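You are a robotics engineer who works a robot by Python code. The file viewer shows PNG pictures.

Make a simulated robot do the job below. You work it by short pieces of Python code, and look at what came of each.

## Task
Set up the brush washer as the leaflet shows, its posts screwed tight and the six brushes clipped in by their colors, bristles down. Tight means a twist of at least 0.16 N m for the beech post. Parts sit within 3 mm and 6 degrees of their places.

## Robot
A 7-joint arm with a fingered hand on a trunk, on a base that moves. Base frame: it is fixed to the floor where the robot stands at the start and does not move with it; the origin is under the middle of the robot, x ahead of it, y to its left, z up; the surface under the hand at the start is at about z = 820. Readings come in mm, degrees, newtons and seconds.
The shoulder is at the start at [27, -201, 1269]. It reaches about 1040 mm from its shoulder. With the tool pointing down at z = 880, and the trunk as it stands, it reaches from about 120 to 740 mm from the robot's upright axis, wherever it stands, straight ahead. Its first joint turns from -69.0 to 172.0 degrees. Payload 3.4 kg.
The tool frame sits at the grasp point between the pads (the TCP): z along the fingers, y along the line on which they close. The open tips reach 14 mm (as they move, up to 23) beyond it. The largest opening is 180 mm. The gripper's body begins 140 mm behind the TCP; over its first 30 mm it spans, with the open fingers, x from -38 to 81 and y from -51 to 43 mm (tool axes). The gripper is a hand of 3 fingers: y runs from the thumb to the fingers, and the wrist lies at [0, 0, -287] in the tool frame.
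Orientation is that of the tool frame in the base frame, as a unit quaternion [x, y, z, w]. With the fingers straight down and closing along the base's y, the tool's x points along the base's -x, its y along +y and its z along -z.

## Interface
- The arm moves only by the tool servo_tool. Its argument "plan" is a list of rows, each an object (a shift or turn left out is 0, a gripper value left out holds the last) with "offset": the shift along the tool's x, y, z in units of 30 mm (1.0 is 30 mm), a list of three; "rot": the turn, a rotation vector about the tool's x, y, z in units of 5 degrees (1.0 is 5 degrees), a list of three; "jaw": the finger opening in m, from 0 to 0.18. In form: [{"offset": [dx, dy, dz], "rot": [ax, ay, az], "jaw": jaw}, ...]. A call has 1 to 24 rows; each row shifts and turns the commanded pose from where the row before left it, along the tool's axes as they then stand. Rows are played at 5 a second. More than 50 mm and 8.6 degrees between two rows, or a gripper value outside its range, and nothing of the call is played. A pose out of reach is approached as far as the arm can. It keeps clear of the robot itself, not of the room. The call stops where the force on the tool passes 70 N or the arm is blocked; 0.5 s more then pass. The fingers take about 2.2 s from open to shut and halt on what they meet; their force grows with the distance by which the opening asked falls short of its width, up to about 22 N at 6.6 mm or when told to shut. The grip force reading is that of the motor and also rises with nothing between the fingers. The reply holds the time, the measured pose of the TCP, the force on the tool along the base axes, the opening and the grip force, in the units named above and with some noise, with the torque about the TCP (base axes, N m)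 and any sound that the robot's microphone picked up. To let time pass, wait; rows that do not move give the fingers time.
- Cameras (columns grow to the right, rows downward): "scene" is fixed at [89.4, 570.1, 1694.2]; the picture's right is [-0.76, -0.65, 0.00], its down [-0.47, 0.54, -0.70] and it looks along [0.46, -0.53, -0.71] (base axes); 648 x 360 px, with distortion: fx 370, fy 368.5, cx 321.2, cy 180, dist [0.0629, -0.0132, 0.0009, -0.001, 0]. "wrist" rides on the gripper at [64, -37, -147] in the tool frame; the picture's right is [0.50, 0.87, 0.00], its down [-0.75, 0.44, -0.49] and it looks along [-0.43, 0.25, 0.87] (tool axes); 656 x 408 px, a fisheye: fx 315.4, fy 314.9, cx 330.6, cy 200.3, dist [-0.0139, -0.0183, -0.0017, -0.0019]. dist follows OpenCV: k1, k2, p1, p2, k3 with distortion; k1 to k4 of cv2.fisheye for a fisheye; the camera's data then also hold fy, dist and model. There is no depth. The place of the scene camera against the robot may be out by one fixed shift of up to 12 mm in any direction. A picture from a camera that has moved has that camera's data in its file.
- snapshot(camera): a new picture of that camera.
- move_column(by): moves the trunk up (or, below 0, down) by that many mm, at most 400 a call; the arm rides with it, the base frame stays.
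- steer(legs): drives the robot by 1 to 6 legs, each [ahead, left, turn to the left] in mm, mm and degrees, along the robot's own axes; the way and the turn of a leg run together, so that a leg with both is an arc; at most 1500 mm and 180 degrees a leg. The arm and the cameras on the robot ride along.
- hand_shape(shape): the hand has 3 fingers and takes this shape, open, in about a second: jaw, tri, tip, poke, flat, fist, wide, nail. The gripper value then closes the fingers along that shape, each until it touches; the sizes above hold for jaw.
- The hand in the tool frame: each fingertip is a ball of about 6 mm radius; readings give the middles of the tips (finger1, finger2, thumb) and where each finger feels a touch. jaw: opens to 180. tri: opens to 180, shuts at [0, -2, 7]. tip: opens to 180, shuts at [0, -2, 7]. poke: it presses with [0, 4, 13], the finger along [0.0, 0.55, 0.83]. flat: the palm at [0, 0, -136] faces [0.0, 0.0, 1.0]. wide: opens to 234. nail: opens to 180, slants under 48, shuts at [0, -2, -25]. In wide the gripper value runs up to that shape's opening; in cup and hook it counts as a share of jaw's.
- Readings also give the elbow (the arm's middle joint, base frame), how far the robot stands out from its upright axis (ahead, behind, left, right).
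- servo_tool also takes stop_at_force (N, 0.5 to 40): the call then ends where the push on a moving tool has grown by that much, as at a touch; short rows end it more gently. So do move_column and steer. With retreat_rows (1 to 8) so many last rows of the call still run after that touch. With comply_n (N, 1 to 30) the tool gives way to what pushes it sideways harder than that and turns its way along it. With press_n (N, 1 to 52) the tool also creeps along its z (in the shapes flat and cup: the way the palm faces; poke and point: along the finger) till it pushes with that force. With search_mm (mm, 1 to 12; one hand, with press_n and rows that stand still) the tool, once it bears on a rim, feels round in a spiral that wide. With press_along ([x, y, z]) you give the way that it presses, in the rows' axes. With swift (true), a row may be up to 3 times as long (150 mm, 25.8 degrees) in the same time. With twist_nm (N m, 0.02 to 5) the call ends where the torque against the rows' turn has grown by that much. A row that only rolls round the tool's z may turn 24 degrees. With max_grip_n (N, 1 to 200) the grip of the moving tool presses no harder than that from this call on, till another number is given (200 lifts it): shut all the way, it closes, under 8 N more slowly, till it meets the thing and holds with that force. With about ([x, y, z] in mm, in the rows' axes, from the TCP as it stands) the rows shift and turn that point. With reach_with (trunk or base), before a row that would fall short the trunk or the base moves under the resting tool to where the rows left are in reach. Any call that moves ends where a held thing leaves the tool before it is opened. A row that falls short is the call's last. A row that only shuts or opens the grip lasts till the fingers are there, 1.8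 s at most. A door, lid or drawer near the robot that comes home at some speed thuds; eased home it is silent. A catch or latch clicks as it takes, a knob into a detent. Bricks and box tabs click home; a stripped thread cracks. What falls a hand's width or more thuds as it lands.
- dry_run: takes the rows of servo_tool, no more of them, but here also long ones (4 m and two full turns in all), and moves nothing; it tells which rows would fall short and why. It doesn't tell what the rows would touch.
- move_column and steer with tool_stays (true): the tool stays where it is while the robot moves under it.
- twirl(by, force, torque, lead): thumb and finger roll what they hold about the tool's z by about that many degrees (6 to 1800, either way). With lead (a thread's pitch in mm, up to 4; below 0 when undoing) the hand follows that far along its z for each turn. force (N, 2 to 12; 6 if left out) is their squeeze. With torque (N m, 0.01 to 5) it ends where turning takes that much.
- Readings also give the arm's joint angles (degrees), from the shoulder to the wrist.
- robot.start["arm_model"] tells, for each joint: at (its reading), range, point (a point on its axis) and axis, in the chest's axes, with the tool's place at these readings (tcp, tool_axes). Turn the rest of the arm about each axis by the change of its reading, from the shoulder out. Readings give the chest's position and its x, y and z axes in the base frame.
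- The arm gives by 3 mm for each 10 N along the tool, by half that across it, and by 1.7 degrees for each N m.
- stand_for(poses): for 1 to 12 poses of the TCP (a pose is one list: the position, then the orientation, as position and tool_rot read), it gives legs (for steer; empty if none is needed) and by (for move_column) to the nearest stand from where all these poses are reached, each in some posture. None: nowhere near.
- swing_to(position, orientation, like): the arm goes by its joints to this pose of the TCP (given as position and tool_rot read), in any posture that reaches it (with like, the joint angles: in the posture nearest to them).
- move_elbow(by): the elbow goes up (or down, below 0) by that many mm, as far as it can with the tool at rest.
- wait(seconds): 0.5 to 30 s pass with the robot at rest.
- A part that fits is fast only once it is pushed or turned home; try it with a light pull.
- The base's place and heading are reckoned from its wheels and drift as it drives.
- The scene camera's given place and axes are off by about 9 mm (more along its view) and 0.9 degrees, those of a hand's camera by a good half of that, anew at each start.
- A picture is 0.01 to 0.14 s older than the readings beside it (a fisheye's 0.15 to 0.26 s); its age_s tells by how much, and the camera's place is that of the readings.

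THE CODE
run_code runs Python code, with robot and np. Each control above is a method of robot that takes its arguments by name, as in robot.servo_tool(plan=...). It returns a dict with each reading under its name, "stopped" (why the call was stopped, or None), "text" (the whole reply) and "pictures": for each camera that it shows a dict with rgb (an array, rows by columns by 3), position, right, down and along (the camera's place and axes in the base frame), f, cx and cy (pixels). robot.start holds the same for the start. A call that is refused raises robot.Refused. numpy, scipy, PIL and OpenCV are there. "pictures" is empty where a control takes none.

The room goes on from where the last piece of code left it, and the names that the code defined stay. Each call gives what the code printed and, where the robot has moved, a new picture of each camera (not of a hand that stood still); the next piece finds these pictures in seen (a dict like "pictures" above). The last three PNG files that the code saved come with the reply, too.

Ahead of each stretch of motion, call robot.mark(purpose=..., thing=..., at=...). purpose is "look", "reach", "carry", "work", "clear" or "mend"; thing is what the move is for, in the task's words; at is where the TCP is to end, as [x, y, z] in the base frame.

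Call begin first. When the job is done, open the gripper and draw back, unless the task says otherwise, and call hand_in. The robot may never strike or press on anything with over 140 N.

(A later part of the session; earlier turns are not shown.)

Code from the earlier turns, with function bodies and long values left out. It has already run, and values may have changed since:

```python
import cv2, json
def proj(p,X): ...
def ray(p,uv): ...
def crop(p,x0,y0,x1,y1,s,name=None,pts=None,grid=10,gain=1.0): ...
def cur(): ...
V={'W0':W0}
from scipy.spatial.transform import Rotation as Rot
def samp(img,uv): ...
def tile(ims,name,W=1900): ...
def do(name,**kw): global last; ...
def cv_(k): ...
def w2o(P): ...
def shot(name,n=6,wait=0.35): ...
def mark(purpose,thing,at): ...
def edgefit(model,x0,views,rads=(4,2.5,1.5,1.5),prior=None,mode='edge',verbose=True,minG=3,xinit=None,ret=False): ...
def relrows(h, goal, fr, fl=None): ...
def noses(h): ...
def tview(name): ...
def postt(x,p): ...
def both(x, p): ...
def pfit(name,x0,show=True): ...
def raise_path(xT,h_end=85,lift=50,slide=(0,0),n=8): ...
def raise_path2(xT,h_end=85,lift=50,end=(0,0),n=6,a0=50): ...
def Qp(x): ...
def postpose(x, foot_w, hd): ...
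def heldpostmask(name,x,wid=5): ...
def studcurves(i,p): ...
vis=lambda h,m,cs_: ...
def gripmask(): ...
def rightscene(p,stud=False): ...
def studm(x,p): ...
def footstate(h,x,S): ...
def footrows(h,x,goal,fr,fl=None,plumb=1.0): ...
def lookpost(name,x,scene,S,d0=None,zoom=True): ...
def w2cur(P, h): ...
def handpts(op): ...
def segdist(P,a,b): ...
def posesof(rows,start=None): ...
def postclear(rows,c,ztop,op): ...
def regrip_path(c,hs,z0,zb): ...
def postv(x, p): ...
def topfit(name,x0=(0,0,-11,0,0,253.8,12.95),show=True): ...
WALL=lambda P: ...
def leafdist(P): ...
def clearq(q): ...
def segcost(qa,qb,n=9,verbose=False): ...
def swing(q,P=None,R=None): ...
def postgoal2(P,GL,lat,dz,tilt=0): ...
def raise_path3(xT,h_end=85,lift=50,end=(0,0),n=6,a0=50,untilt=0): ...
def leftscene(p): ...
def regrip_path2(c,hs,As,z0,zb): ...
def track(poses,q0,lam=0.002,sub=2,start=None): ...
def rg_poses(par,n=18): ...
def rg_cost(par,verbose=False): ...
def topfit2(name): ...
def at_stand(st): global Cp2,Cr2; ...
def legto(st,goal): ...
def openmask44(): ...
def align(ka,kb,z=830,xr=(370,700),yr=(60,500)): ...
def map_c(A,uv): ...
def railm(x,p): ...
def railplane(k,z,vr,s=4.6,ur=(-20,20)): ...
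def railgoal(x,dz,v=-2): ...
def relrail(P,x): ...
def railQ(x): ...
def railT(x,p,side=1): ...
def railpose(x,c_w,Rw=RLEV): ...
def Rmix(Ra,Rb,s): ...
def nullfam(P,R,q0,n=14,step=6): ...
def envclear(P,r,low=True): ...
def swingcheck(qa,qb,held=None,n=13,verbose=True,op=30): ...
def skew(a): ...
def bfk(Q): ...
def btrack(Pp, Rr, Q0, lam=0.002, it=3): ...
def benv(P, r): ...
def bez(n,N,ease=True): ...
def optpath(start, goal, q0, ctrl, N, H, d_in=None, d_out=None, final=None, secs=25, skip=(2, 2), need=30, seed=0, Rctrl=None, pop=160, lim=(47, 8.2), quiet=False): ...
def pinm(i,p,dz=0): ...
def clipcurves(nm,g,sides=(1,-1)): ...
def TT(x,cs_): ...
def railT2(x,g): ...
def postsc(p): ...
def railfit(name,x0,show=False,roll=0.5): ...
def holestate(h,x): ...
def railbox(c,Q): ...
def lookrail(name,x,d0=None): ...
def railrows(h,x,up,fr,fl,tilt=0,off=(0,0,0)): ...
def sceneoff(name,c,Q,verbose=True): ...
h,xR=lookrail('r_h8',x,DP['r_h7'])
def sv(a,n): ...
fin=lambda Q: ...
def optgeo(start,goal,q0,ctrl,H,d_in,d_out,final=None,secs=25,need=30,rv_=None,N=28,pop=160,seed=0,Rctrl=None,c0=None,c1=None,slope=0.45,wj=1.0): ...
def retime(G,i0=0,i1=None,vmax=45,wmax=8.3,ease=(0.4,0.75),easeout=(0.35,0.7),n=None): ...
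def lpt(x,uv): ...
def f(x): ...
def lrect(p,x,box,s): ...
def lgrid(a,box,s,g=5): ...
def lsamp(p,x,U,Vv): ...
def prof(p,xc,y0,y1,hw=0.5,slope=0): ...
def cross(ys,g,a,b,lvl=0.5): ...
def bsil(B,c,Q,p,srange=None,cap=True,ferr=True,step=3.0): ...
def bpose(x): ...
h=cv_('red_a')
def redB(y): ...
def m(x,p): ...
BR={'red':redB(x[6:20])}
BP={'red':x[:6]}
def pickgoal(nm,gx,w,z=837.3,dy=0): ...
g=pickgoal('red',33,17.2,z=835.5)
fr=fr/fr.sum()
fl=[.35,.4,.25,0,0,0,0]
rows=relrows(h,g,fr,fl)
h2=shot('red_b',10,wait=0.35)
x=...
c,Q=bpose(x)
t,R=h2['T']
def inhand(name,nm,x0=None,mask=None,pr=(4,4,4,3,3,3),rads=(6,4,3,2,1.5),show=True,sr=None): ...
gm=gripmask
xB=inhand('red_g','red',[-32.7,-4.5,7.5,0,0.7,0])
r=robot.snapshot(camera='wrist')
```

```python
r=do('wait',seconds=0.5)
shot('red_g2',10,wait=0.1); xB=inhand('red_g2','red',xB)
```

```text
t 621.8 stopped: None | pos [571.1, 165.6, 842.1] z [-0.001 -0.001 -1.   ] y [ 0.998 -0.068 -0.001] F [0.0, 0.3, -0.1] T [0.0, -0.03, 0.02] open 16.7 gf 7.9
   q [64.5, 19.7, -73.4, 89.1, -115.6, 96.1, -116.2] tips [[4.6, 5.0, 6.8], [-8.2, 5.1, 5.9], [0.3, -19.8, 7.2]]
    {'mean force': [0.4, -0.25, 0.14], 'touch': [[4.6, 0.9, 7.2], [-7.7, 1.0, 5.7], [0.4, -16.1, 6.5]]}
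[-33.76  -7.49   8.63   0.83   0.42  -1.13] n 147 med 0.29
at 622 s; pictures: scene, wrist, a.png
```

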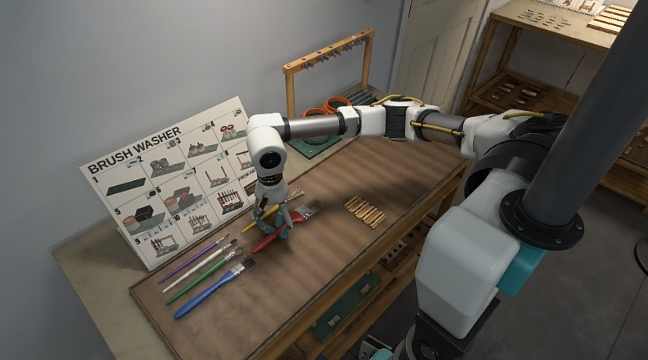

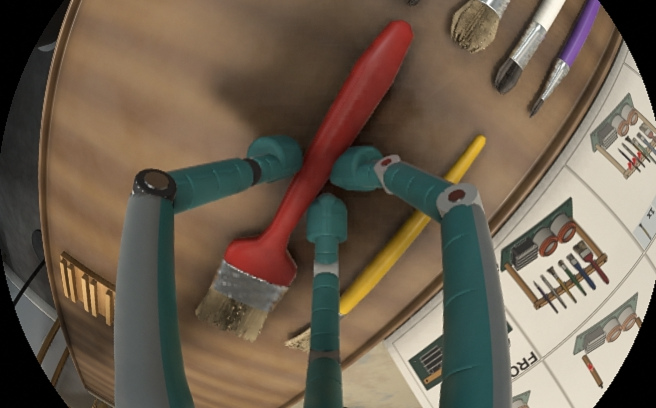

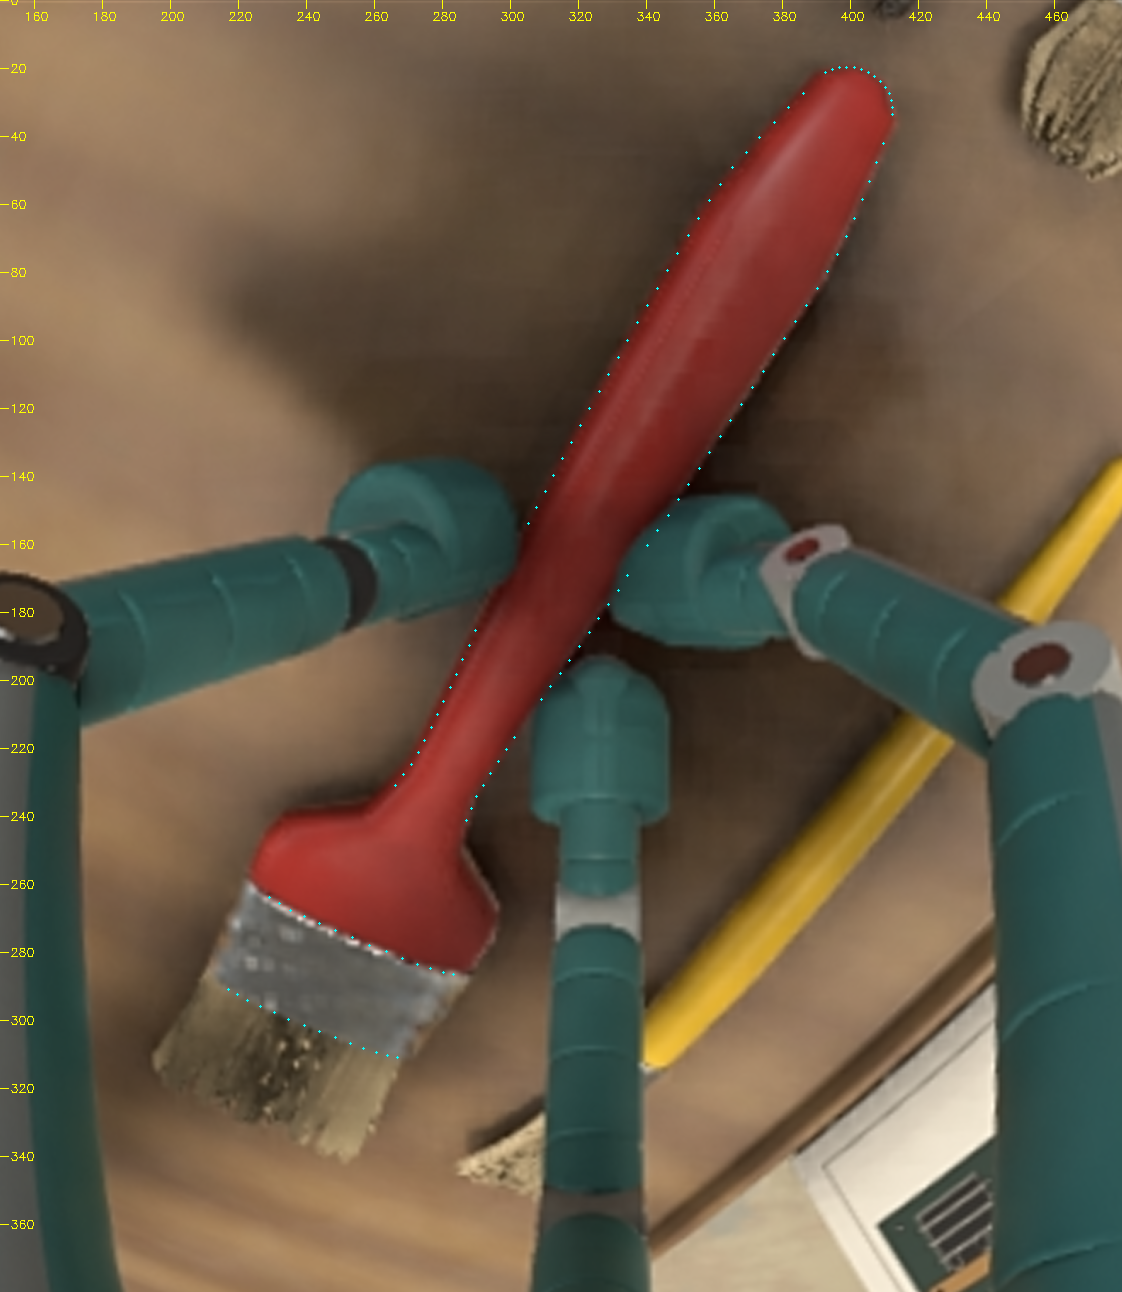

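```python
mark('carry','red brush',cur()[0]+[0,0,30])
r=do('servo_tool',plan=[{'offset':[0,0,-d/30]} for d in (3,8,11,8)],max_grip_n=11)
shot('red_l',10,wait=0.4); xB=inhand('red_l','red',xB,pr=(4,4,4,4,6,3))
```

```text
t 623.1 stopped: None | pos [574.3, 165.2, 871.8] z [ 0.  0. -1.] y [ 0.998 -0.068  0.   ] F [-0.1, -0.2, -0.9] T [0.04, -0.02, -0.02] open 17.3 gf 11.7
   q [66.7, 19.7, -72.3, 90.2, -113.5, 98.4, -115.4] tips [[3.3, 5.1, 7.5], [-6.6, 4.2, 4.9], [-0.1, -19.0, 6.6]]
    {'touch': [[1.1, 1.5, 6.2], None, [-1.0, -15.6, 6.8]], "joints allow a turn about the tool's z of": [300.0, -60.0]}
[-34.47  -9.28  10.    -0.22  -2.17   1.49] n 76 med 0.39
at 623 s; pictures: scene, wrist, a.png
```

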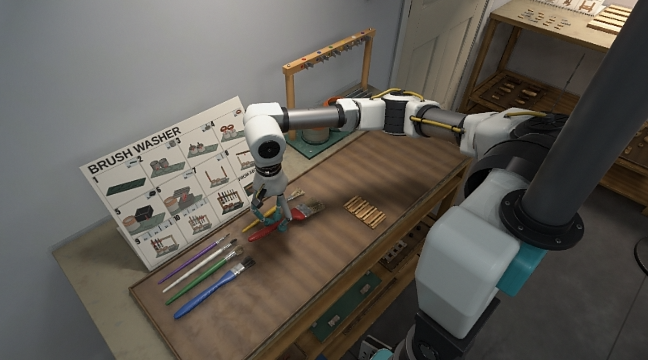

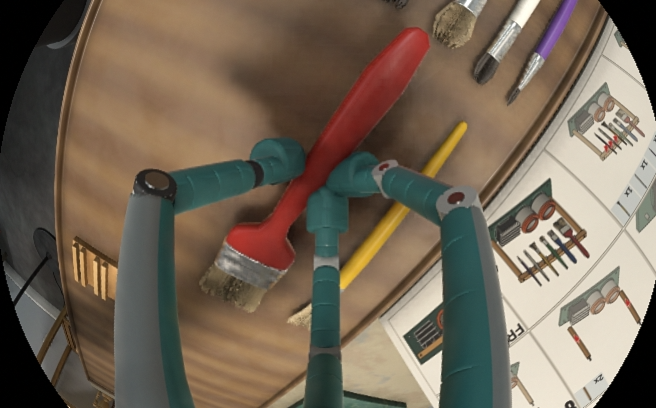

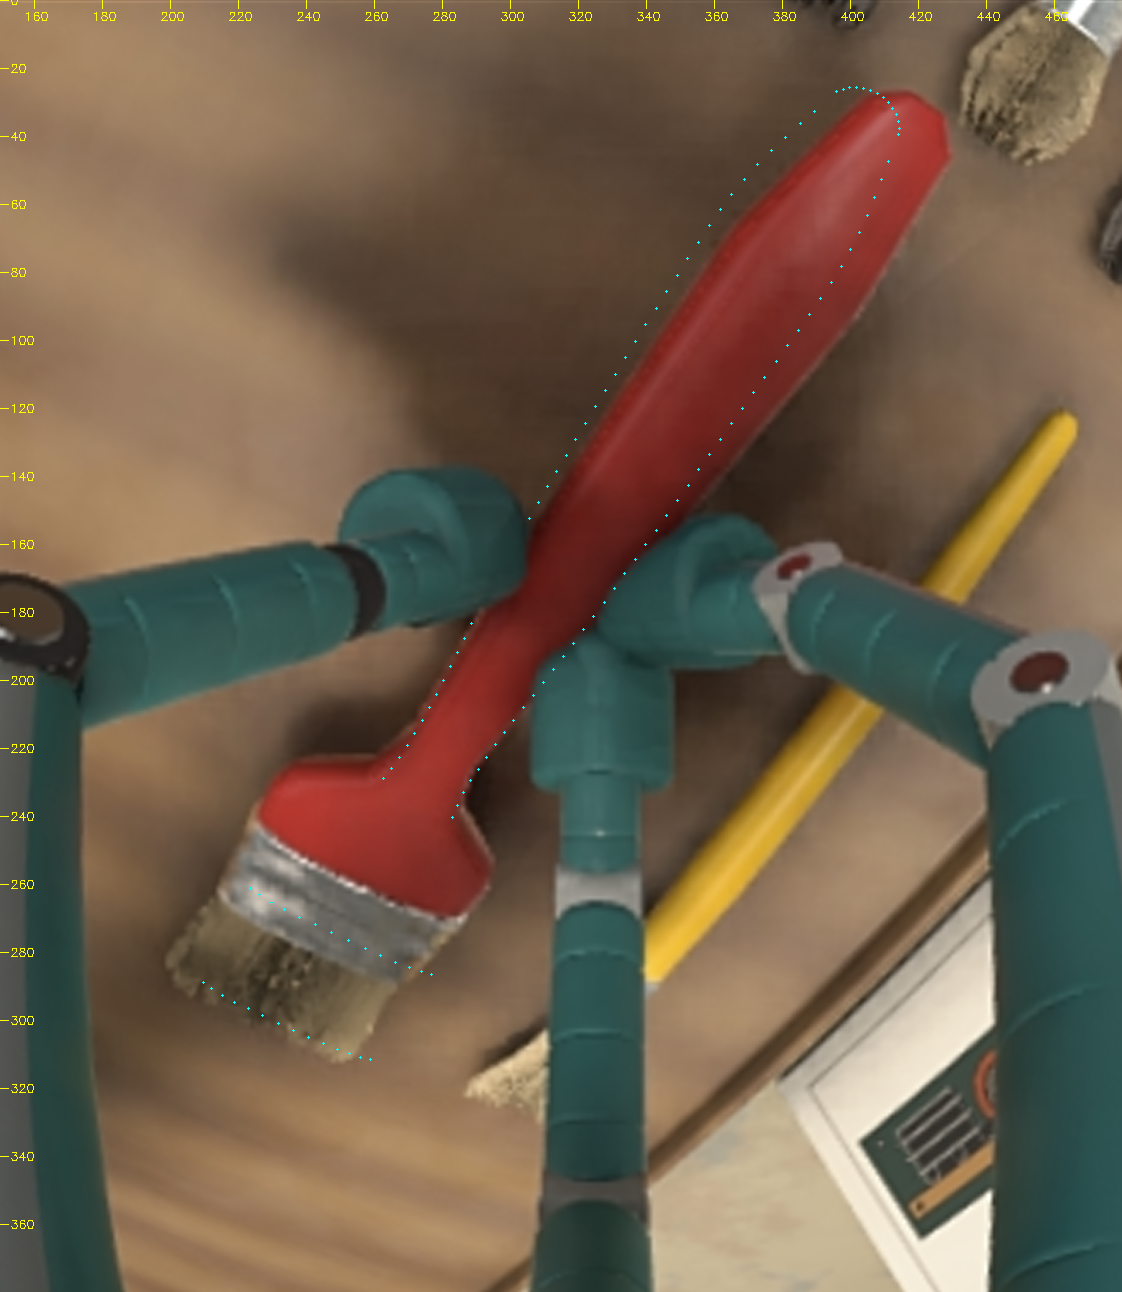

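```python
xB=inhand('red_l','red',[-33,-8,13,0,10,0],pr=(4,4,4,4,6,3),rads=(8,6,4,3,2,1.5))
for k,v in V.items():
    rd=v.get('rd')
    if rd and rd.get('touch') is not None:
        print(k,rd['shape'],'op',rd['opening'],'gf',rd['gripper_force'],'tips',rd['fingertips'],'touch',rd['touch'])
```

```text
2.6, -24.3], [0.4, -5.0, -25.2]]
sl1_s nail op 4.1 gf 9.2 tips [[5.1, 4.4, -25.9], [-3.5, 4.4, -25.8], [0.5, -8.0, -25.7]] touch [[2.0, 2.5, -23.3], [-2.3, 1.9, -24.3], [-0.3, -5.2, -27.0]]
sl1_s2 nail op 4.1 gf 8.8 tips [[5.1, 4.4, -25.9], [-3.5, 4.4, -25.8], [0.5, -8.0, -25.7]] touch [[1.2, 2.8, -23.0], [-0.2, 1.5, -23.8], [0.6, -5.7, -25.1]]
sl1_s3 nail op 4.1 gf 8.8 tips [[5.1, 4.4, -25.9], [-3.5, 4.4, -25.8], [0.5, -8.0, -25.7]] touch [[1.2, 2.8, -23.0], [-0.2, 1.5, -23.8], [0.6, -5.7, -25.1]]
sl1_s4 nail op 4.1 gf 9.1 tips [[5.1, 4.4, -25.9], [-3.5, 4.4, -25.8], [0.5, -8.0, -25.7]] touch [None, [-1.7, 2.3, -24.0], [0.4, -5.3, -25.5]]
sl1_m nail op 6.6 gf 4.3 tips [[5.2, 4.1, -25.9], [-6.0, 4.2, -27.0], [-0.1, -9.4, -26.2]] touch [[3.0, 0.9, -25.3], [-3.2, 2.1, -24.9], [0.2, -5.7, -24.3]]
sl1_m2 nail op 6.1 gf 2.9 tips [[6.2, 4.2, -26.1], [-6.1, 4.5, -26.2], [0.1, -9.0, -25.3]] touch [[5.1, 0.6, -25.9], [-6.2, -0.3, -25.4], [-0.4, -4.8, -24.8]]
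sl2_c nail op 4.9 gf 5.0 tips [[5.8, 4.8, -26.4], [-4.6, 3.7, -25.5], [0.7, -8.7, -25.7]] touch [[4.0, -0.6, -24.4], [-3.3, 0.9, -24.3], [0.1, -5.6, -25.6]]
sl2_d nail op 5.1 gf 3.5 tips [[6.2, 4.3, -26.1], [-6.3, 4.1, -25.8], [0.6, -9.1, -25.2]] touch [[5.6, -1.0, -24.4], [-5.7, -0.7, -23.8], [-0.4, -4.6, -25.0]]
sl2_h nail op 5.0 gf 4.5 tips [[6.2, 4.3, -26.1], [-6.3, 4.1, -25.8], [0.4, -7.9, -25.3]] touch [[4.1, 1.1, -23.9], [-4.0, 0.8, -23.4], [0.1, -4.4, -25.6]]
sl2_h2 nail op 4.9 gf 2.6 tips [[5.9, 4.7, -24.5], [-6.2, 5.1, -25.3], [0.3, -8.8, -25.7]] touch [[5.2, -0.3, -25.4], [-6.4, -0.5, -27.0], [0.3, -5.6, -25.0]]
sl2_h3 nail op 4.9 gf 2.9 tips [[6.2, 4.4, -26.6], [-6.4, 4.3, -25.4], [0.3, -8.8, -25.7]] touch [[3.7, 0.1, -24.3], [-5.0, 0.1, -24.8], [0.2, -5.5, -25.3]]
sl2_h4 nail op 5.0 gf 3.1 tips [[6.2, 4.4, -26.6], [-6.4, 4.3, -25.4], [0.3, -8.8, -25.7]] touch [[3.1, 0.3, -23.7], [-3.9, -0.8, -25.2], [-0.4, -5.0, -25.3]]
sl2_s nail op 4.8 gf 2.0 tips [[6.2, 4.4, -26.6], [-6.5, 3.9, -25.5], [0.3, -8.8, -25.7]] touch [[5.5, 0.1, -25.2], [-5.1, -0.3, -24.8], [0.1, -5.7, -25.4]]
sl3_c nail op 5.5 gf 7.0 tips [[6.2, 4.3, -25.7], [-6.2, 4.3, -26.2], [-0.1, -9.0, -26.5]] touch [[3.0, 1.0, -23.3], [-3.4, 0.9, -24.0], [-0.3, -4.9, -24.5]]
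sl3_c2 nail op 5.8 gf 7.6 tips [[4.9, 3.8, -25.5], [-5.0, 4.1, -27.0], [-0.1, -9.0, -26.5]] touch [[2.5, 0.1, -22.4], [-2.0, 0.7, -22.7], [0.5, -5.4, -23.2]]
sl3_c3 nail op 6.8 gf 8.0 tips [[5.2, 3.6, -26.4], [-5.7, 3.9, -26.1], [0.5, -9.1, -26.2]] touch [[1.6, 0.6, -23.0], [-2.2, 1.7, -22.4], [-0.1, -5.0, -25.8]]
sl3_d nail op 4.6 gf 3.7 tips [[5.1, 3.9, -25.9], [-5.7, 3.9, -26.1], [0.7, -10.4, -24.7]] touch [[3.4, 0.5, -23.1], [-3.4, 2.1, -23.5], [0.3, -5.0, -24.5]]
sl3_h nail op 4.3 gf 2.9 tips [[4.4, 4.0, -25.1], [-6.1, 4.1, -24.9], [0.7, -10.4, -24.7]] touch [[1.7, 1.9, -22.8], [-3.1, 1.6, -23.4], [0.3, -5.1, -23.0]]
sl3_h2 nail op 4.3 gf 1.8 tips [[4.4, 4.0, -25.1], [-6.1, 4.1, -24.9], [0.7, -10.4, -24.7]] touch [[1.8, 1.6, -23.0], [-2.7, 1.4, -22.9], [-0.2, -5.6, -24.1]]
sl3_h3 nail op 4.3 gf 2.9 tips [[4.4, 4.0, -25.1], [-6.1, 4.1, -24.9], [0.7, -10.4, -24.7]] touch [[3.1, 2.1, -22.7], [-2.5, 1.1, -22.8], [0.8, -4.3, -23.9]]
sl3_s nail op 4.3 gf 2.4 tips [[4.4, 4.0, -25.1], [-6.1, 4.1, -24.9], [0.7, -10.4, -24.7]] touch [[3.4, 2.2, -23.4], [-3.2, 2.0, -22.7], [1.2, -4.6, -24.6]]
pB_g tip op 19.2 gf 5.9 tips [[4.6, 1.8, 2.7], [-4.3, 2.3, 3.3], [-0.2, -8.1, 2.5]] touch [[30.3, 11.4, -23.9], None, [-0.1, -9.2, -7.1]]
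pB_g2 tip op 32.2 gf 1.0 tips [[15.7, 10.9, 6.5], [-17.9, 11.0, 7.9], [-0.2, -24.3, 6.9]] touch [[15.5, 7.0, 7.7], [-17.5, 6.1, 7.9], [0.1, -19.6, 8.8]]
pB_g3 tip op 30.6 gf 7.4 tips [[10.5, 10.1, 4.8], [-13.1, 10.6, 5.4], [0.2, -23.6, 7.2]] touch [[11.6, 6.3, 6.8], [-13.0, 4.6, 7.7], [0.1, -18.5, 8.1]]
pB_l tip op 30.7 gf 7.6 tips [[10.6, 8.3, 5.6], [-13.8, 8.1, 6.8], [-0.2, -24.2, 7.1]] touch [[12.6, 5.1, 6.8], [-13.5, 3.9, 6.9], [0.1, -19.8, 7.5]]
pB_u tip op 30.9 gf 8.0 tips [[11.1, 9.2, 5.0], [-13.8, 8.1, 6.8], [-0.2, -24.2, 7.1]] touch [[11.0, 4.6, 6.6], [-13.8, 3.8, 6.8], [0.5, -19.6, 8.1]]
pB_h tip op 30.9 gf 8.1 tips [[11.1, 9.2, 5.0], [-13.8, 8.1, 6.8], [-0.2, -24.2, 7.1]] touch [[11.2, 4.9, 7.3], [-14.4, 4.1, 7.8], [-0.3, -19.3, 8.2]]
pB_h2 tip op 30.9 gf 7.9 tips [[11.1, 9.2, 5.0], [-13.8, 8.1, 6.8], [-0.2, -24.2, 7.1]] touch [[10.7, 4.9, 7.0], [-13.9, 3.7, 8.5], [-0.9, -20.7, 7.9]]
pB_h3 tip op 30.9 gf 7.7 tips [[11.1, 9.2, 5.0], [-13.8, 8.1, 6.8], [-0.1, -23.2, 7.5]] touch [[11.2, 5.1, 6.4], [-14.8, 4.1, 8.0], [-0.2, -19.8, 8.2]]
pB_s tip op 31.0 gf 8.2 tips [[11.1, 9.2, 5.0], [-13.8, 8.1, 6.8], [-0.1, -23.2, 7.5]] touch [[12.1, 5.4, 7.1], [-14.0, 3.8, 7.6], [0.1, -20.4, 8.7]]
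pA_g tip op 34.7 gf 0.8 tips [[19.7, 10.9, 6.9], [-19.3, 12.0, 6.5], [-0.5, -23.7, 7.6]] touch [[18.6, 6.3, 6.5], [-19.3, 7.3, 7.0], [-0.4, -19.0, 6.9]]
pA_g2 tip op 32.3 gf 5.5 tips [[15.1, 9.6, 6.0], [-13.6, 10.9, 7.2], [0.0, -23.3, 7.2]] touch [[15.4, 6.8, 6.4], [-14.8, 5.8, 6.3], [-0.7, -18.8, 6.6]]
pA_u tip op 32.2 gf 8.1 tips [[13.8, 8.9, 6.1], [-13.8, 9.1, 6.4], [0.2, -24.2, 7.4]] touch [[14.2, 5.3, 6.2], [-14.2, 5.0, 5.4], [0.3, -20.0, 7.3]]
pA_h tip op 31.8 gf 8.1 tips [[13.8, 8.9, 6.1], [-13.8, 9.1, 6.4], [0.2, -24.2, 7.4]] touch [[13.9, 4.0, 6.8], [-14.5, 4.9, 5.8], [-0.6, -20.2, 6.6]]
pA_h2 tip op 31.8 gf 8.0 tips [[13.8, 8.9, 6.1], [-13.8, 9.1, 6.4], [0.2, -24.2, 7.4]] touch [[13.8, 4.9, 5.3], [-14.1, 5.0, 5.6], [0.8, -20.3, 7.5]]
pA_s tip op 32.2 gf 7.9 tips [[15.2, 9.8, 5.9], [-14.2, 8.7, 4.4], [0.2, -24.2, 7.4]] touch [[15.8, 5.3, 6.0], [-14.0, 4.5, 6.0], [0.4, -20.9, 6.5]]
pA_w2 tip op 34.7 gf 0.0 tips [[19.9, 11.6, 7.1], [-23.2, 13.3, 8.0], [0.9, -22.3, 7.9]] touch [None, [-20.1, 8.7, 7.8], None]
pA_w3 tip op 33.5 gf 0.0 tips [[19.9, 11.6, 7.1], [-17.3, 9.3, 6.2], [0.9, -22.3, 7.9]] touch [None, [-13.5, 5.7, 6.2], None]
r_g tip op 28.8 gf 13.0 tips [[4.3, 9.2, 3.8], [-5.6, 8.8, 2.1], [0.2, -22.3, 5.5]] touch [[3.8, 6.4, 4.5], [-5.8, 6.3, 4.4], [-0.8, -18.9, 6.3]]
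r_l tip op 27.1 gf 9.9 tips [[4.3, 9.2, 3.8], [-5.9, 9.3, 4.2], [-0.3, -22.6, 7.2]] touch [[5.3, 4.7, 3.7], [-5.7, 5.5, 3.8], [0.2, -18.9, 7.1]]
r_h tip op 26.9 gf 14.2 tips [[3.7, 9.0, 3.6], [-5.9, 9.3, 4.2], [0.2, -21.1, 6.8]] touch [[2.7, 5.9, 5.0], [-3.9, 5.7, 4.9], [-0.2, -19.2, 6.9]]
r_h1 tip op 27.0 gf 14.5 tips [[3.7, 9.0, 3.6], [-5.9, 9.3, 4.2], [0.2, -21.1, 6.8]] touch [[2.9, 5.9, 5.1], [-3.4, 5.8, 5.4], [0.2, -18.7, 7.0]]
r_h2 tip op 26.9 gf 14.1 tips [[3.7, 9.0, 3.6], [-5.0, 8.6, 3.9], [0.2, -21.1, 6.8]] touch [[2.7, 6.3, 4.9], [-3.9, 5.6, 5.6], [0.0, -18.5, 7.2]]
r_h3 tip op 28.1 gf 13.7 tips [[3.7, 9.0, 3.6], [-5.7, 10.3, 2.9], [-0.1, -20.7, 5.7]] touch [[3.1, 6.5, 4.2], [-4.2, 7.4, 3.5], [-0.4, -18.5, 5.5]]
r_h4 tip op 28.1 gf 13.7 tips [[3.7, 9.0, 3.6], [-5.7, 10.3, 2.9], [-0.1, -20.7, 5.7]] touch [[3.1, 6.5, 4.2], [-4.2, 7.4, 3.5], [-0.4, -18.5, 5.5]]
r_h5 tip op 28.4 gf 14.1 tips [[3.7, 9.0, 3.6], [-5.7, 10.3, 2.9], [-0.1, -20.7, 5.7]] touch [[2.8, 6.4, 4.1], [-4.3, 6.6, 3.5], [0.3, -17.4, 5.8]]
r_h6 tip op 28.3 gf 14.0 tips [[3.8, 8.6, 2.8], [-5.7, 10.3, 2.9], [-0.1, -20.7, 5.7]] touch [[3.5, 6.3, 4.3], [-4.4, 7.3, 3.1], [0.6, -18.1, 6.5]]
r_h7 tip op 28.3 gf 13.7 tips [[3.8, 8.6, 2.8], [-5.1, 9.2, 3.8], [0.8, -22.5, 6.9]] touch [[2.3, 7.4, 4.2], [-4.1, 7.2, 4.2], [0.2, -18.1, 6.3]]
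r_h8 tip op 26.7 gf 14.6 tips [[5.0, 8.0, 2.8], [-6.1, 7.7, 3.4], [0.2, -23.0, 7.4]] touch [[1.5, 5.0, 4.1], [-4.3, 5.1, 3.9], [-0.5, -20.0, 6.3]]
red_b tip op 46.4 gf 0.0 tips [[25.9, 15.5, 6.5], [-25.5, 14.4, 7.3], [-0.1, -29.7, 7.4]] touch [None, [-25.5, 15.1, 14.3], None]
red_g tip op 18.8 gf 0.1 tips [[9.2, 6.3, 8.0], [-12.3, 8.3, 8.2], [0.3, -19.8, 7.2]] touch [[9.6, 1.3, 8.2], None, [0.1, -15.4, 7.1]]
red_g2 tip op 16.7 gf 7.9 tips [[4.6, 5.0, 6.8], [-8.2, 5.1, 5.9], [0.3, -19.8, 7.2]] touch [[4.6, 0.9, 7.2], [-7.7, 1.0, 5.7], [0.4, -16.1, 6.5]]
red_l tip op 17.3 gf 11.7 tips [[3.3, 5.1, 7.5], [-6.6, 4.2, 4.9], [-0.1, -19.0, 6.6]] touch [[1.1, 1.5, 6.2], None, [-1.0, -15.6, 6.8]]
at 623 s; pictures: a.png
```

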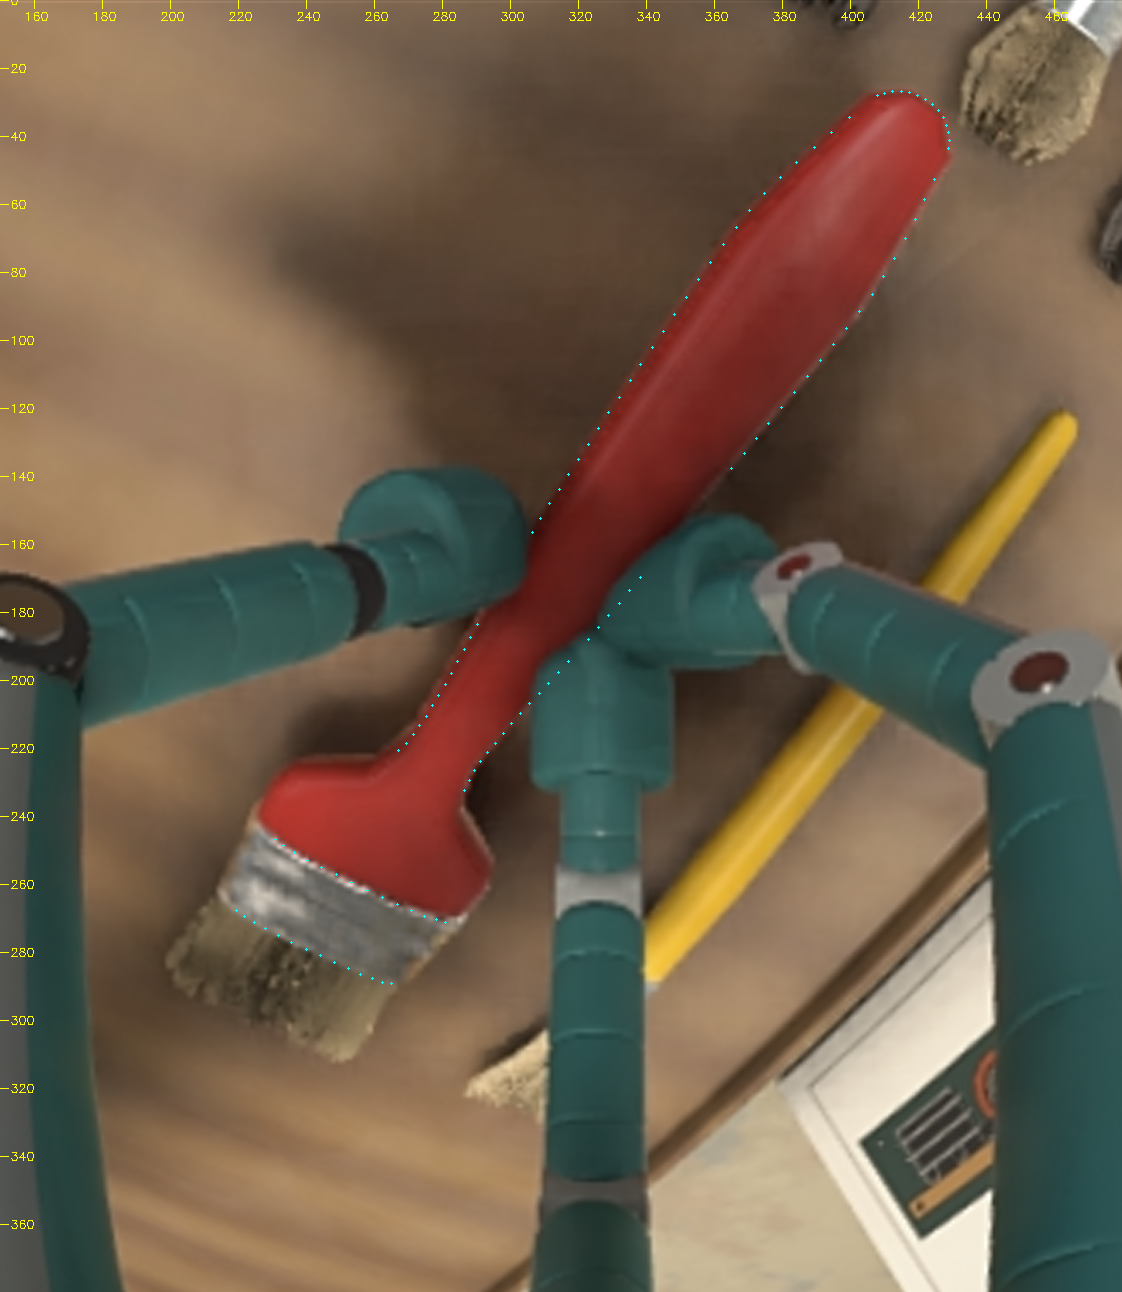

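```python
print(xB.round(1))
for k,v in V.items():
    rd=v.get('rd')
    if rd and rd.get('touch') is not None and k[:2] not in('pA','pB','r_','re') and k[:3] not in ('sl1','sl2','sl3'):
        print(k,rd['shape'],'op',rd['opening'],'gf',rd['gripper_force'],'tips',rd['fingertips'],'touch',rd['touch'])
```

```text
[-33.3  -8.5  13.7  -0.3  11.7   1.5]
cupA_g jaw op 86.0 gf 14.3 tips [[43.9, 25.2, 7.3], [-43.7, 24.5, 7.3], [-0.7, -48.6, 7.5]] touch [[40.2, 22.7, 6.6], [-41.3, 24.1, 7.5], [0.6, -44.8, 7.4]]
cupA_h jaw op 86.0 gf 13.9 tips [[43.6, 24.2, 7.2], [-43.7, 24.5, 7.3], [-0.3, -48.0, 6.1]] touch [[39.6, 24.0, 7.4], [-40.7, 23.7, 6.7], [0.0, -44.4, 6.3]]
cupA_s jaw op 85.9 gf 14.0 tips [[43.6, 24.2, 7.2], [-43.5, 26.7, 6.5], [-0.2, -47.7, 7.3]] touch [[39.8, 24.4, 7.1], [-40.9, 24.3, 7.0], [0.3, -45.0, 6.8]]
cupB_h jaw op 86.1 gf 14.4 tips [[42.5, 25.5, 6.6], [-44.3, 26.7, 6.4], [-0.4, -49.3, 6.9]] touch [[39.2, 23.3, 6.3], [-43.1, 23.7, 7.4], [-0.4, -44.7, 7.3]]
cupB_s jaw op 86.2 gf 13.7 tips [[41.6, 25.5, 6.6], [-46.2, 26.1, 7.5], [-0.1, -47.7, 6.8]] touch [[37.7, 23.2, 7.1], [-42.9, 24.5, 6.4], [-1.4, -45.1, 6.0]]
sieveA_g3 jaw op 11.4 gf 6.5 tips [[9.7, 5.7, 6.9], [-8.3, 5.4, 7.1], [-0.2, -9.6, 7.2]] touch [[7.0, 3.9, 6.8], [-4.8, 4.2, 6.6], [0.3, -5.5, 6.8]]
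sieveA_h jaw op 12.6 gf 6.5 tips [[9.9, 5.3, 6.9], [-8.6, 5.3, 5.9], [-0.3, -10.5, 7.2]] touch [[6.8, 2.7, 6.9], [-4.8, 2.5, 5.7], [-0.5, -7.1, 7.3]]
sieveA_s jaw op 11.8 gf 9.0 tips [[10.4, 6.1, 6.0], [-8.6, 5.3, 5.9], [-0.3, -10.5, 7.2]] touch [[7.5, 2.7, 5.8], [-6.1, 3.5, 6.0], [0.1, -7.4, 7.0]]
sieveB_h jaw op 14.3 gf 9.7 tips [[9.3, 6.3, 6.0], [-8.0, 4.8, 6.6], [-0.4, -11.1, 5.5]] touch [[6.4, 3.3, 6.6], [-4.3, 2.7, 6.3], [0.1, -7.5, 6.1]]
sieveB_s jaw op 14.3 gf 10.3 tips [[9.1, 4.4, 5.9], [-8.1, 3.4, 5.8], [-0.1, -12.4, 5.2]] touch [[5.7, 2.4, 5.5], [-4.9, 2.5, 6.5], [-0.4, -9.0, 5.7]]
colA_g jaw op 79.7 gf 12.3 tips [[40.9, 23.8, 6.8], [-41.1, 24.6, 6.8], [0.0, -44.2, 6.7]] touch [[42.9, 23.3, 13.9], [-43.8, 20.7, 14.1], [-1.5, -40.4, 7.1]]
colA_g2 jaw op 79.7 gf 12.0 tips [[40.9, 23.8, 6.8], [-41.1, 24.6, 6.8], [0.4, -43.8, 6.3]] touch [[42.8, 23.7, 14.1], [-43.9, 20.5, 13.9], [-0.3, -41.5, 7.4]]
colA_g4 jaw op 72.4 gf 7.9 tips [[37.5, 21.1, 7.0], [-36.4, 20.9, 6.6], [-0.5, -42.8, 6.9]] touch [[33.4, 19.6, 6.2], [-34.3, 19.1, 6.8], [-0.9, -38.2, 6.9]]
colA_h jaw op 72.4 gf 7.3 tips [[37.5, 21.1, 7.0], [-36.4, 20.9, 6.6], [-0.5, -42.8, 6.9]] touch [[33.2, 19.0, 7.8], [-34.1, 19.1, 6.7], [-1.2, -37.9, 7.2]]
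colA_s jaw op 72.5 gf 7.7 tips [[36.9, 20.7, 7.1], [-36.4, 20.9, 6.6], [-0.5, -42.8, 6.9]] touch [[33.2, 18.4, 7.4], [-33.5, 17.8, 6.2], [-0.9, -39.0, 6.8]]
colA_h2 jaw op 72.4 gf 7.9 tips [[36.9, 20.7, 7.1], [-36.4, 20.9, 6.6], [-0.5, -42.8, 6.9]] touch [[33.0, 19.1, 7.3], [-33.7, 18.4, 6.9], [-1.3, -39.0, 6.7]]
colA_s2 jaw op 72.4 gf 8.2 tips [[36.9, 20.7, 7.1], [-36.4, 20.9, 6.6], [-0.5, -42.8, 6.9]] touch [[33.1, 19.0, 6.8], [-34.0, 18.1, 7.4], [-0.9, -39.8, 7.0]]
colA_s3 jaw op 72.4 gf 8.1 tips [[36.9, 20.7, 7.1], [-36.4, 20.9, 6.6], [-0.5, -42.8, 6.9]] touch [[33.5, 19.1, 7.8], [-33.6, 18.7, 6.9], [-1.0, -39.2, 7.2]]
colB_g2 jaw op 72.0 gf 10.3 tips [[37.7, 22.1, 6.9], [-37.1, 21.8, 6.9], [-0.1, -40.6, 6.4]] touch [[33.9, 18.9, 7.0], [-33.7, 19.6, 7.7], [0.2, -37.8, 6.6]]
colB_h jaw op 72.0 gf 9.9 tips [[37.7, 22.1, 6.9], [-35.8, 22.0, 7.1], [-0.1, -40.6, 6.4]] touch [[33.5, 18.5, 7.1], [-32.3, 20.0, 7.3], [-0.4, -37.8, 7.3]]
colB_h2 jaw op 72.1 gf 10.6 tips [[37.2, 20.8, 7.1], [-35.8, 22.0, 7.1], [-0.1, -40.6, 6.4]] touch [[33.0, 18.2, 6.9], [-32.9, 20.2, 7.2], [0.5, -37.8, 7.3]]
colB_h3 jaw op 72.1 gf 10.0 tips [[37.2, 20.8, 7.1], [-35.8, 22.0, 7.1], [-0.1, -40.6, 6.4]] touch [[33.7, 18.9, 6.7], [-33.4, 20.3, 6.6], [-0.6, -37.9, 7.2]]
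colB_s jaw op 72.1 gf 11.2 tips [[37.2, 20.8, 7.1], [-35.8, 22.0, 7.1], [0.3, -42.5, 7.2]] touch [[33.7, 19.4, 6.8], [-33.0, 20.1, 7.1], [0.0, -38.2, 7.2]]
box_g jaw op 110.1 gf 16.3 tips [[53.9, 30.8, 7.9], [-52.8, 30.2, 6.5], [-0.4, -61.5, 7.0]] touch [[51.4, 30.4, 7.9], [-48.6, 29.6, 7.5], [0.1, -57.3, 7.0]]
box_h jaw op 109.7 gf 15.4 tips [[54.8, 32.4, 7.6], [-53.5, 31.0, 7.1], [-0.7, -59.3, 8.0]] touch [[50.8, 31.9, 8.0], [-49.0, 31.4, 6.8], [0.3, -54.3, 8.2]]
box_h2 jaw op 109.7 gf 15.6 tips [[54.2, 32.7, 7.0], [-53.5, 31.0, 7.1], [-0.7, -59.3, 8.0]] touch [[51.8, 33.0, 7.5], [-49.0, 32.3, 7.7], [-0.3, -54.7, 7.9]]
box_s jaw op 108.0 gf 15.0 tips [[54.2, 32.7, 7.0], [-52.1, 31.8, 7.3], [-0.1, -57.9, 7.4]] touch [[51.0, 32.3, 7.4], [-49.6, 31.8, 6.9], [-0.1, -54.2, 8.1]]
box_s2 jaw op 108.0 gf 15.0 tips [[54.2, 32.7, 7.0], [-52.1, 31.8, 7.3], [-0.1, -57.9, 7.4]] touch [[51.0, 32.3, 7.4], [-49.6, 31.8, 6.9], [-0.1, -54.2, 8.1]]
sl0_g nail op 16.9 gf 0.0 tips [[12.8, 6.5, -24.8], [-12.3, 7.2, -23.8], [0.0, -14.9, -24.1]] touch [[37.3, 23.9, -26.9], None, None]
sl0_c nail op 5.7 gf 6.4 tips [[6.3, 4.1, -27.3], [-4.8, 4.4, -26.3], [0.3, -8.0, -25.7]] touch [[2.2, 2.3, -23.4], [-3.2, 2.1, -22.9], [0.1, -5.1, -26.0]]
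sl0_d nail op 5.4 gf 5.9 tips [[6.3, 4.1, -27.3], [-4.8, 4.4, -26.3], [0.0, -9.3, -26.3]] touch [[3.5, 1.6, -23.1], [-3.3, 1.2, -23.2], [-0.3, -4.7, -25.7]]
sl0_h nail op 5.3 gf 4.3 tips [[6.0, 4.8, -26.3], [-4.8, 4.4, -26.3], [0.0, -9.4, -24.4]] touch [[3.6, 2.0, -23.9], [-2.6, 2.1, -24.2], [0.0, -4.1, -25.0]]
sl0_h2 nail op 4.4 gf 3.9 tips [[5.8, 3.8, -26.1], [-6.6, 4.0, -26.2], [-0.1, -10.0, -24.0]] touch [[3.4, 0.5, -23.6], [-2.5, 0.3, -23.0], [0.4, -4.9, -24.9]]
sl0_h3 nail op 5.0 gf 3.1 tips [[5.8, 3.8, -26.1], [-4.6, 4.0, -26.1], [-0.1, -10.0, -24.0]] touch [[4.8, 0.4, -24.3], [-4.2, 0.1, -23.8], [0.0, -5.5, -23.9]]
sl0_s nail op 5.3 gf 3.8 tips [[5.8, 3.8, -26.1], [-4.6, 4.0, -26.1], [-0.1, -8.9, -24.8]] touch [[4.8, 0.5, -23.6], [-3.0, -0.3, -24.5], [-0.3, -5.2, -25.3]]
at 623 s; pictures: none, as the robot has not moved
```

```python
f=tview('r_s'); g=tview('r_g')
tile([crop(f,325,70,410,150,11,gain=1.4),crop(f,262,170,340,250,11,gain=1.4),crop(g,325,70,410,150,11,gain=1.4),crop(g,262,170,340,250,11,gain=1.4)],'a.png')
pl=cv_('pB_l'); pa_=cv_('pA_b')
tile([crop(pl,320,130,480,360,6,gain=1.2),crop(pa_,320,130,480,360,6,gain=1.2)],'b.png')
```

```text
at 623 s; pictures: a.png, b.png
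```

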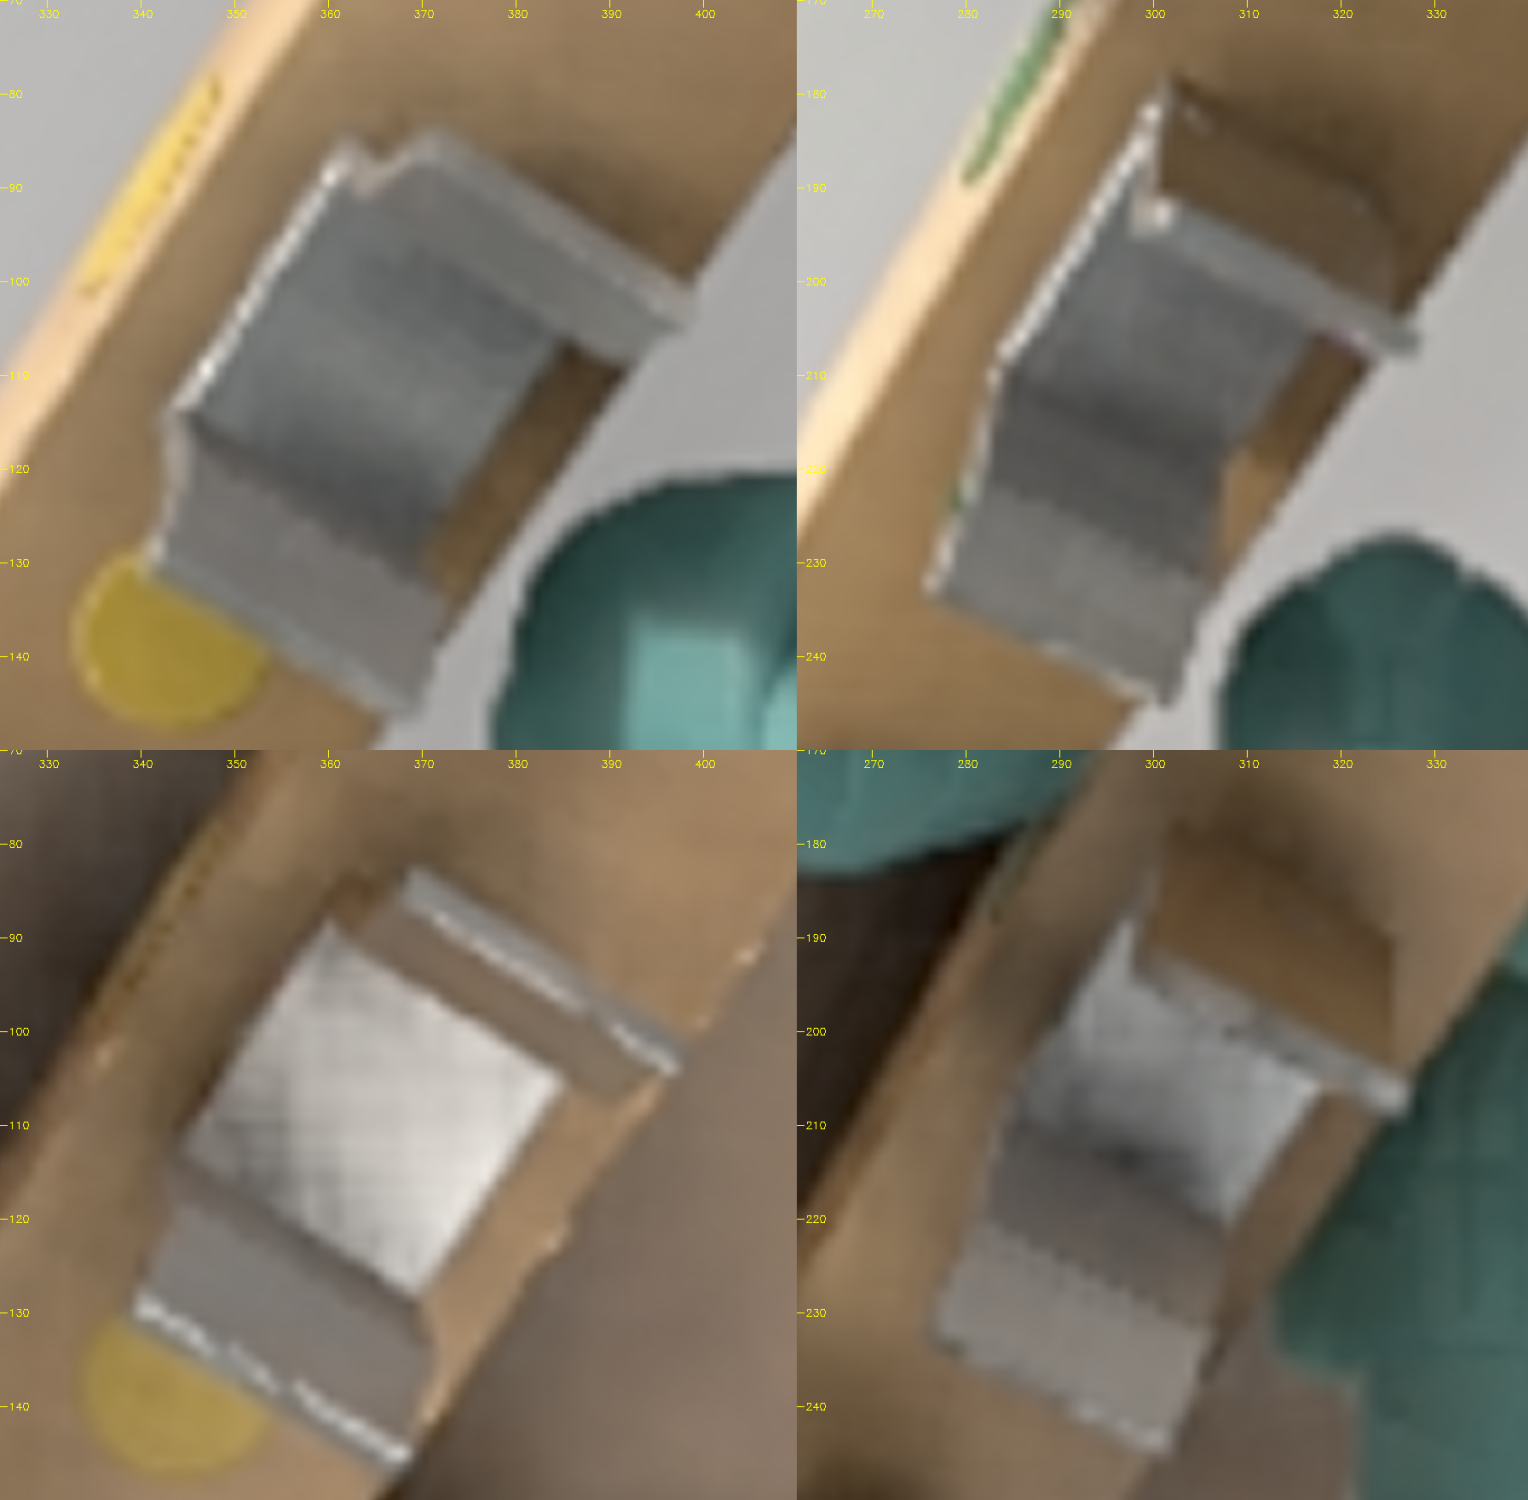

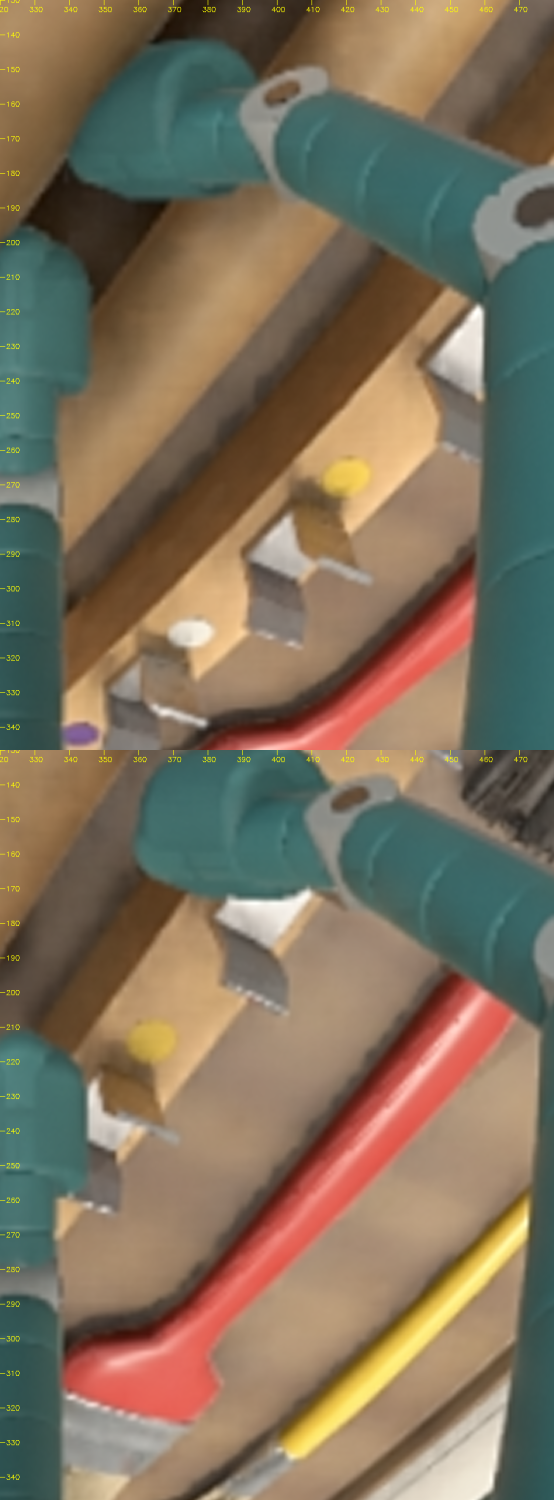

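```python
xs=railfit('r_s',xR); xg_=railfit('r_g',[-2,-8,7,0,-1.5,1]); xg_=railfit('r_g',xg_)
def railcam(f,x):
    Q=railQ(x); g=dict(f); g['position']=(np.array(f['position'])-x[:3])@Q
    for k in ('right','down','along'): g[k]=np.array(f[k])@Q
    return g
fs=railcam(tview('r_s'),xs); print(fs['position'])
def pair(f,a,b,du=13.84):
    ra,rb=ray(f,[a])[0],ray(f,[b])[0]; o=f['position']
    A=np.stack([ra,-rb],1); t=np.linalg.lstsq(A,np.array([du,0,0]),rcond=None)[0]; return (o+ra*t[0]).round(1),(o+rb*t[1]).round(1)
for nm,a,b in [('y R tip',(371,84.5),(399,103)),('y R throat inner',(363.5,90.8),(391.5,109)),('y L throat inner',(344.5,119),(371.8,134)),('y L base inner',(345.5,114),(369.5,128)),('y L tip',(340.5,131),(368.5,146.5)),
               ('g R tip',(301,192.5),(328,206.5)),('g R throat inner',(298,194.5),(324,208)),('g L base inner',(285,210),(307.5,220)),('g L throat',(281,222),(306.3,232.5)),('g L tip',(276.3,233),(301.7,245))]:
    print(nm,*pair(fs,a,b))
# round handles: widths at mid-length from the flattened views
for k,nm,yc,xc in [('red_a','yellow',118,633),('red_b','yellow',118,633),('r_a3','green',372,611),('r_a2','green',372,611),('r_a3','blue',380,565),('r_l','blue',380,565),('r_l','purple',355,669),('r_a3','purple',355,669),('r_a3','white',345,641)]:
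    p=cv_(k); xs_=np.arange(xc-13,xc+13,0.1); P=np.stack(np.broadcast_arrays(xs_[:,None],yc+np.linspace(-3,3,7)[None],834.),-1); uv=proj(p,P.reshape(-1,3)).reshape(len(xs_),7,2); I=samp(np.asarray(p['rgb'],np.float32),uv).mean(1)
    g_=np.linalg.norm(np.gradient(cv2.GaussianBlur(I,(1,0),0,sigmaY=2) if False else I,axis=0),axis=1); n=len(xs_)//2; a=xs_[g_[:n-25].argmax()]; b=xs_[n+25+g_[n+25:].argmax()]; th=np.arctan2(xc-p['position'][0],p['position'][2]-834)
    print(k,nm,'width %.1f'%((b-a)*np.cos(th)),'centre %.1f'%((a+b)/2))
```

```text
[-2.26 -7.12  8.08  0.92 -1.97  1.18] n 217 med 0.2
[-1.36 -7.37  5.58  0.18  0.21  0.32] n 226 med 0.2
[-1.36 -7.37  5.59  0.21  0.21  0.32] n 224 med 0.2
[ 31.8992637  -61.45900374 158.16815332]
y R tip [  7.6 -59.1  33.3] [ -6.3 -59.1  33.3]
y R throat inner [  8.6 -55.2  32.6] [ -5.3 -55.2  32.6]
y L throat inner [  7.5 -40.2  26. ] [ -6.3 -40.8  25.9]
y L base inner [  5.2 -39.8   8.7] [ -8.6 -40.1   8.6]
y L tip [  7.1 -35.8  31.4] [ -6.7 -36.3  31.3]
g R tip [ 7.8 -4.  34.5] [-6.1 -4.1 34.5]
g R throat inner [ 7.6 -0.3 30. ] [-6.3 -0.3 30. ]
g L base inner [ 5.2 21.5  9.2] [-8.6 21.   8.9]
g L throat [ 7.1 18.1 27.9] [-6.6 17.4 27.4]
g L tip [ 7.4 21.2 33.9] [-6.4 21.1 33.8]
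red_a yellow width 12.2 centre 632.8
red_b yellow width 11.5 centre 631.7
r_a3 green width 8.4 centre 609.2
r_a2 green width 17.1 centre 611.5
r_a3 blue width 13.3 centre 566.0
r_l blue width 14.6 centre 564.9
r_l purple width 7.4 centre 668.4
r_a3 purple width 6.7 centre 670.1
r_a3 white width 9.9 centre 641.0
at 623 s; pictures: none, as the robot has not moved
```

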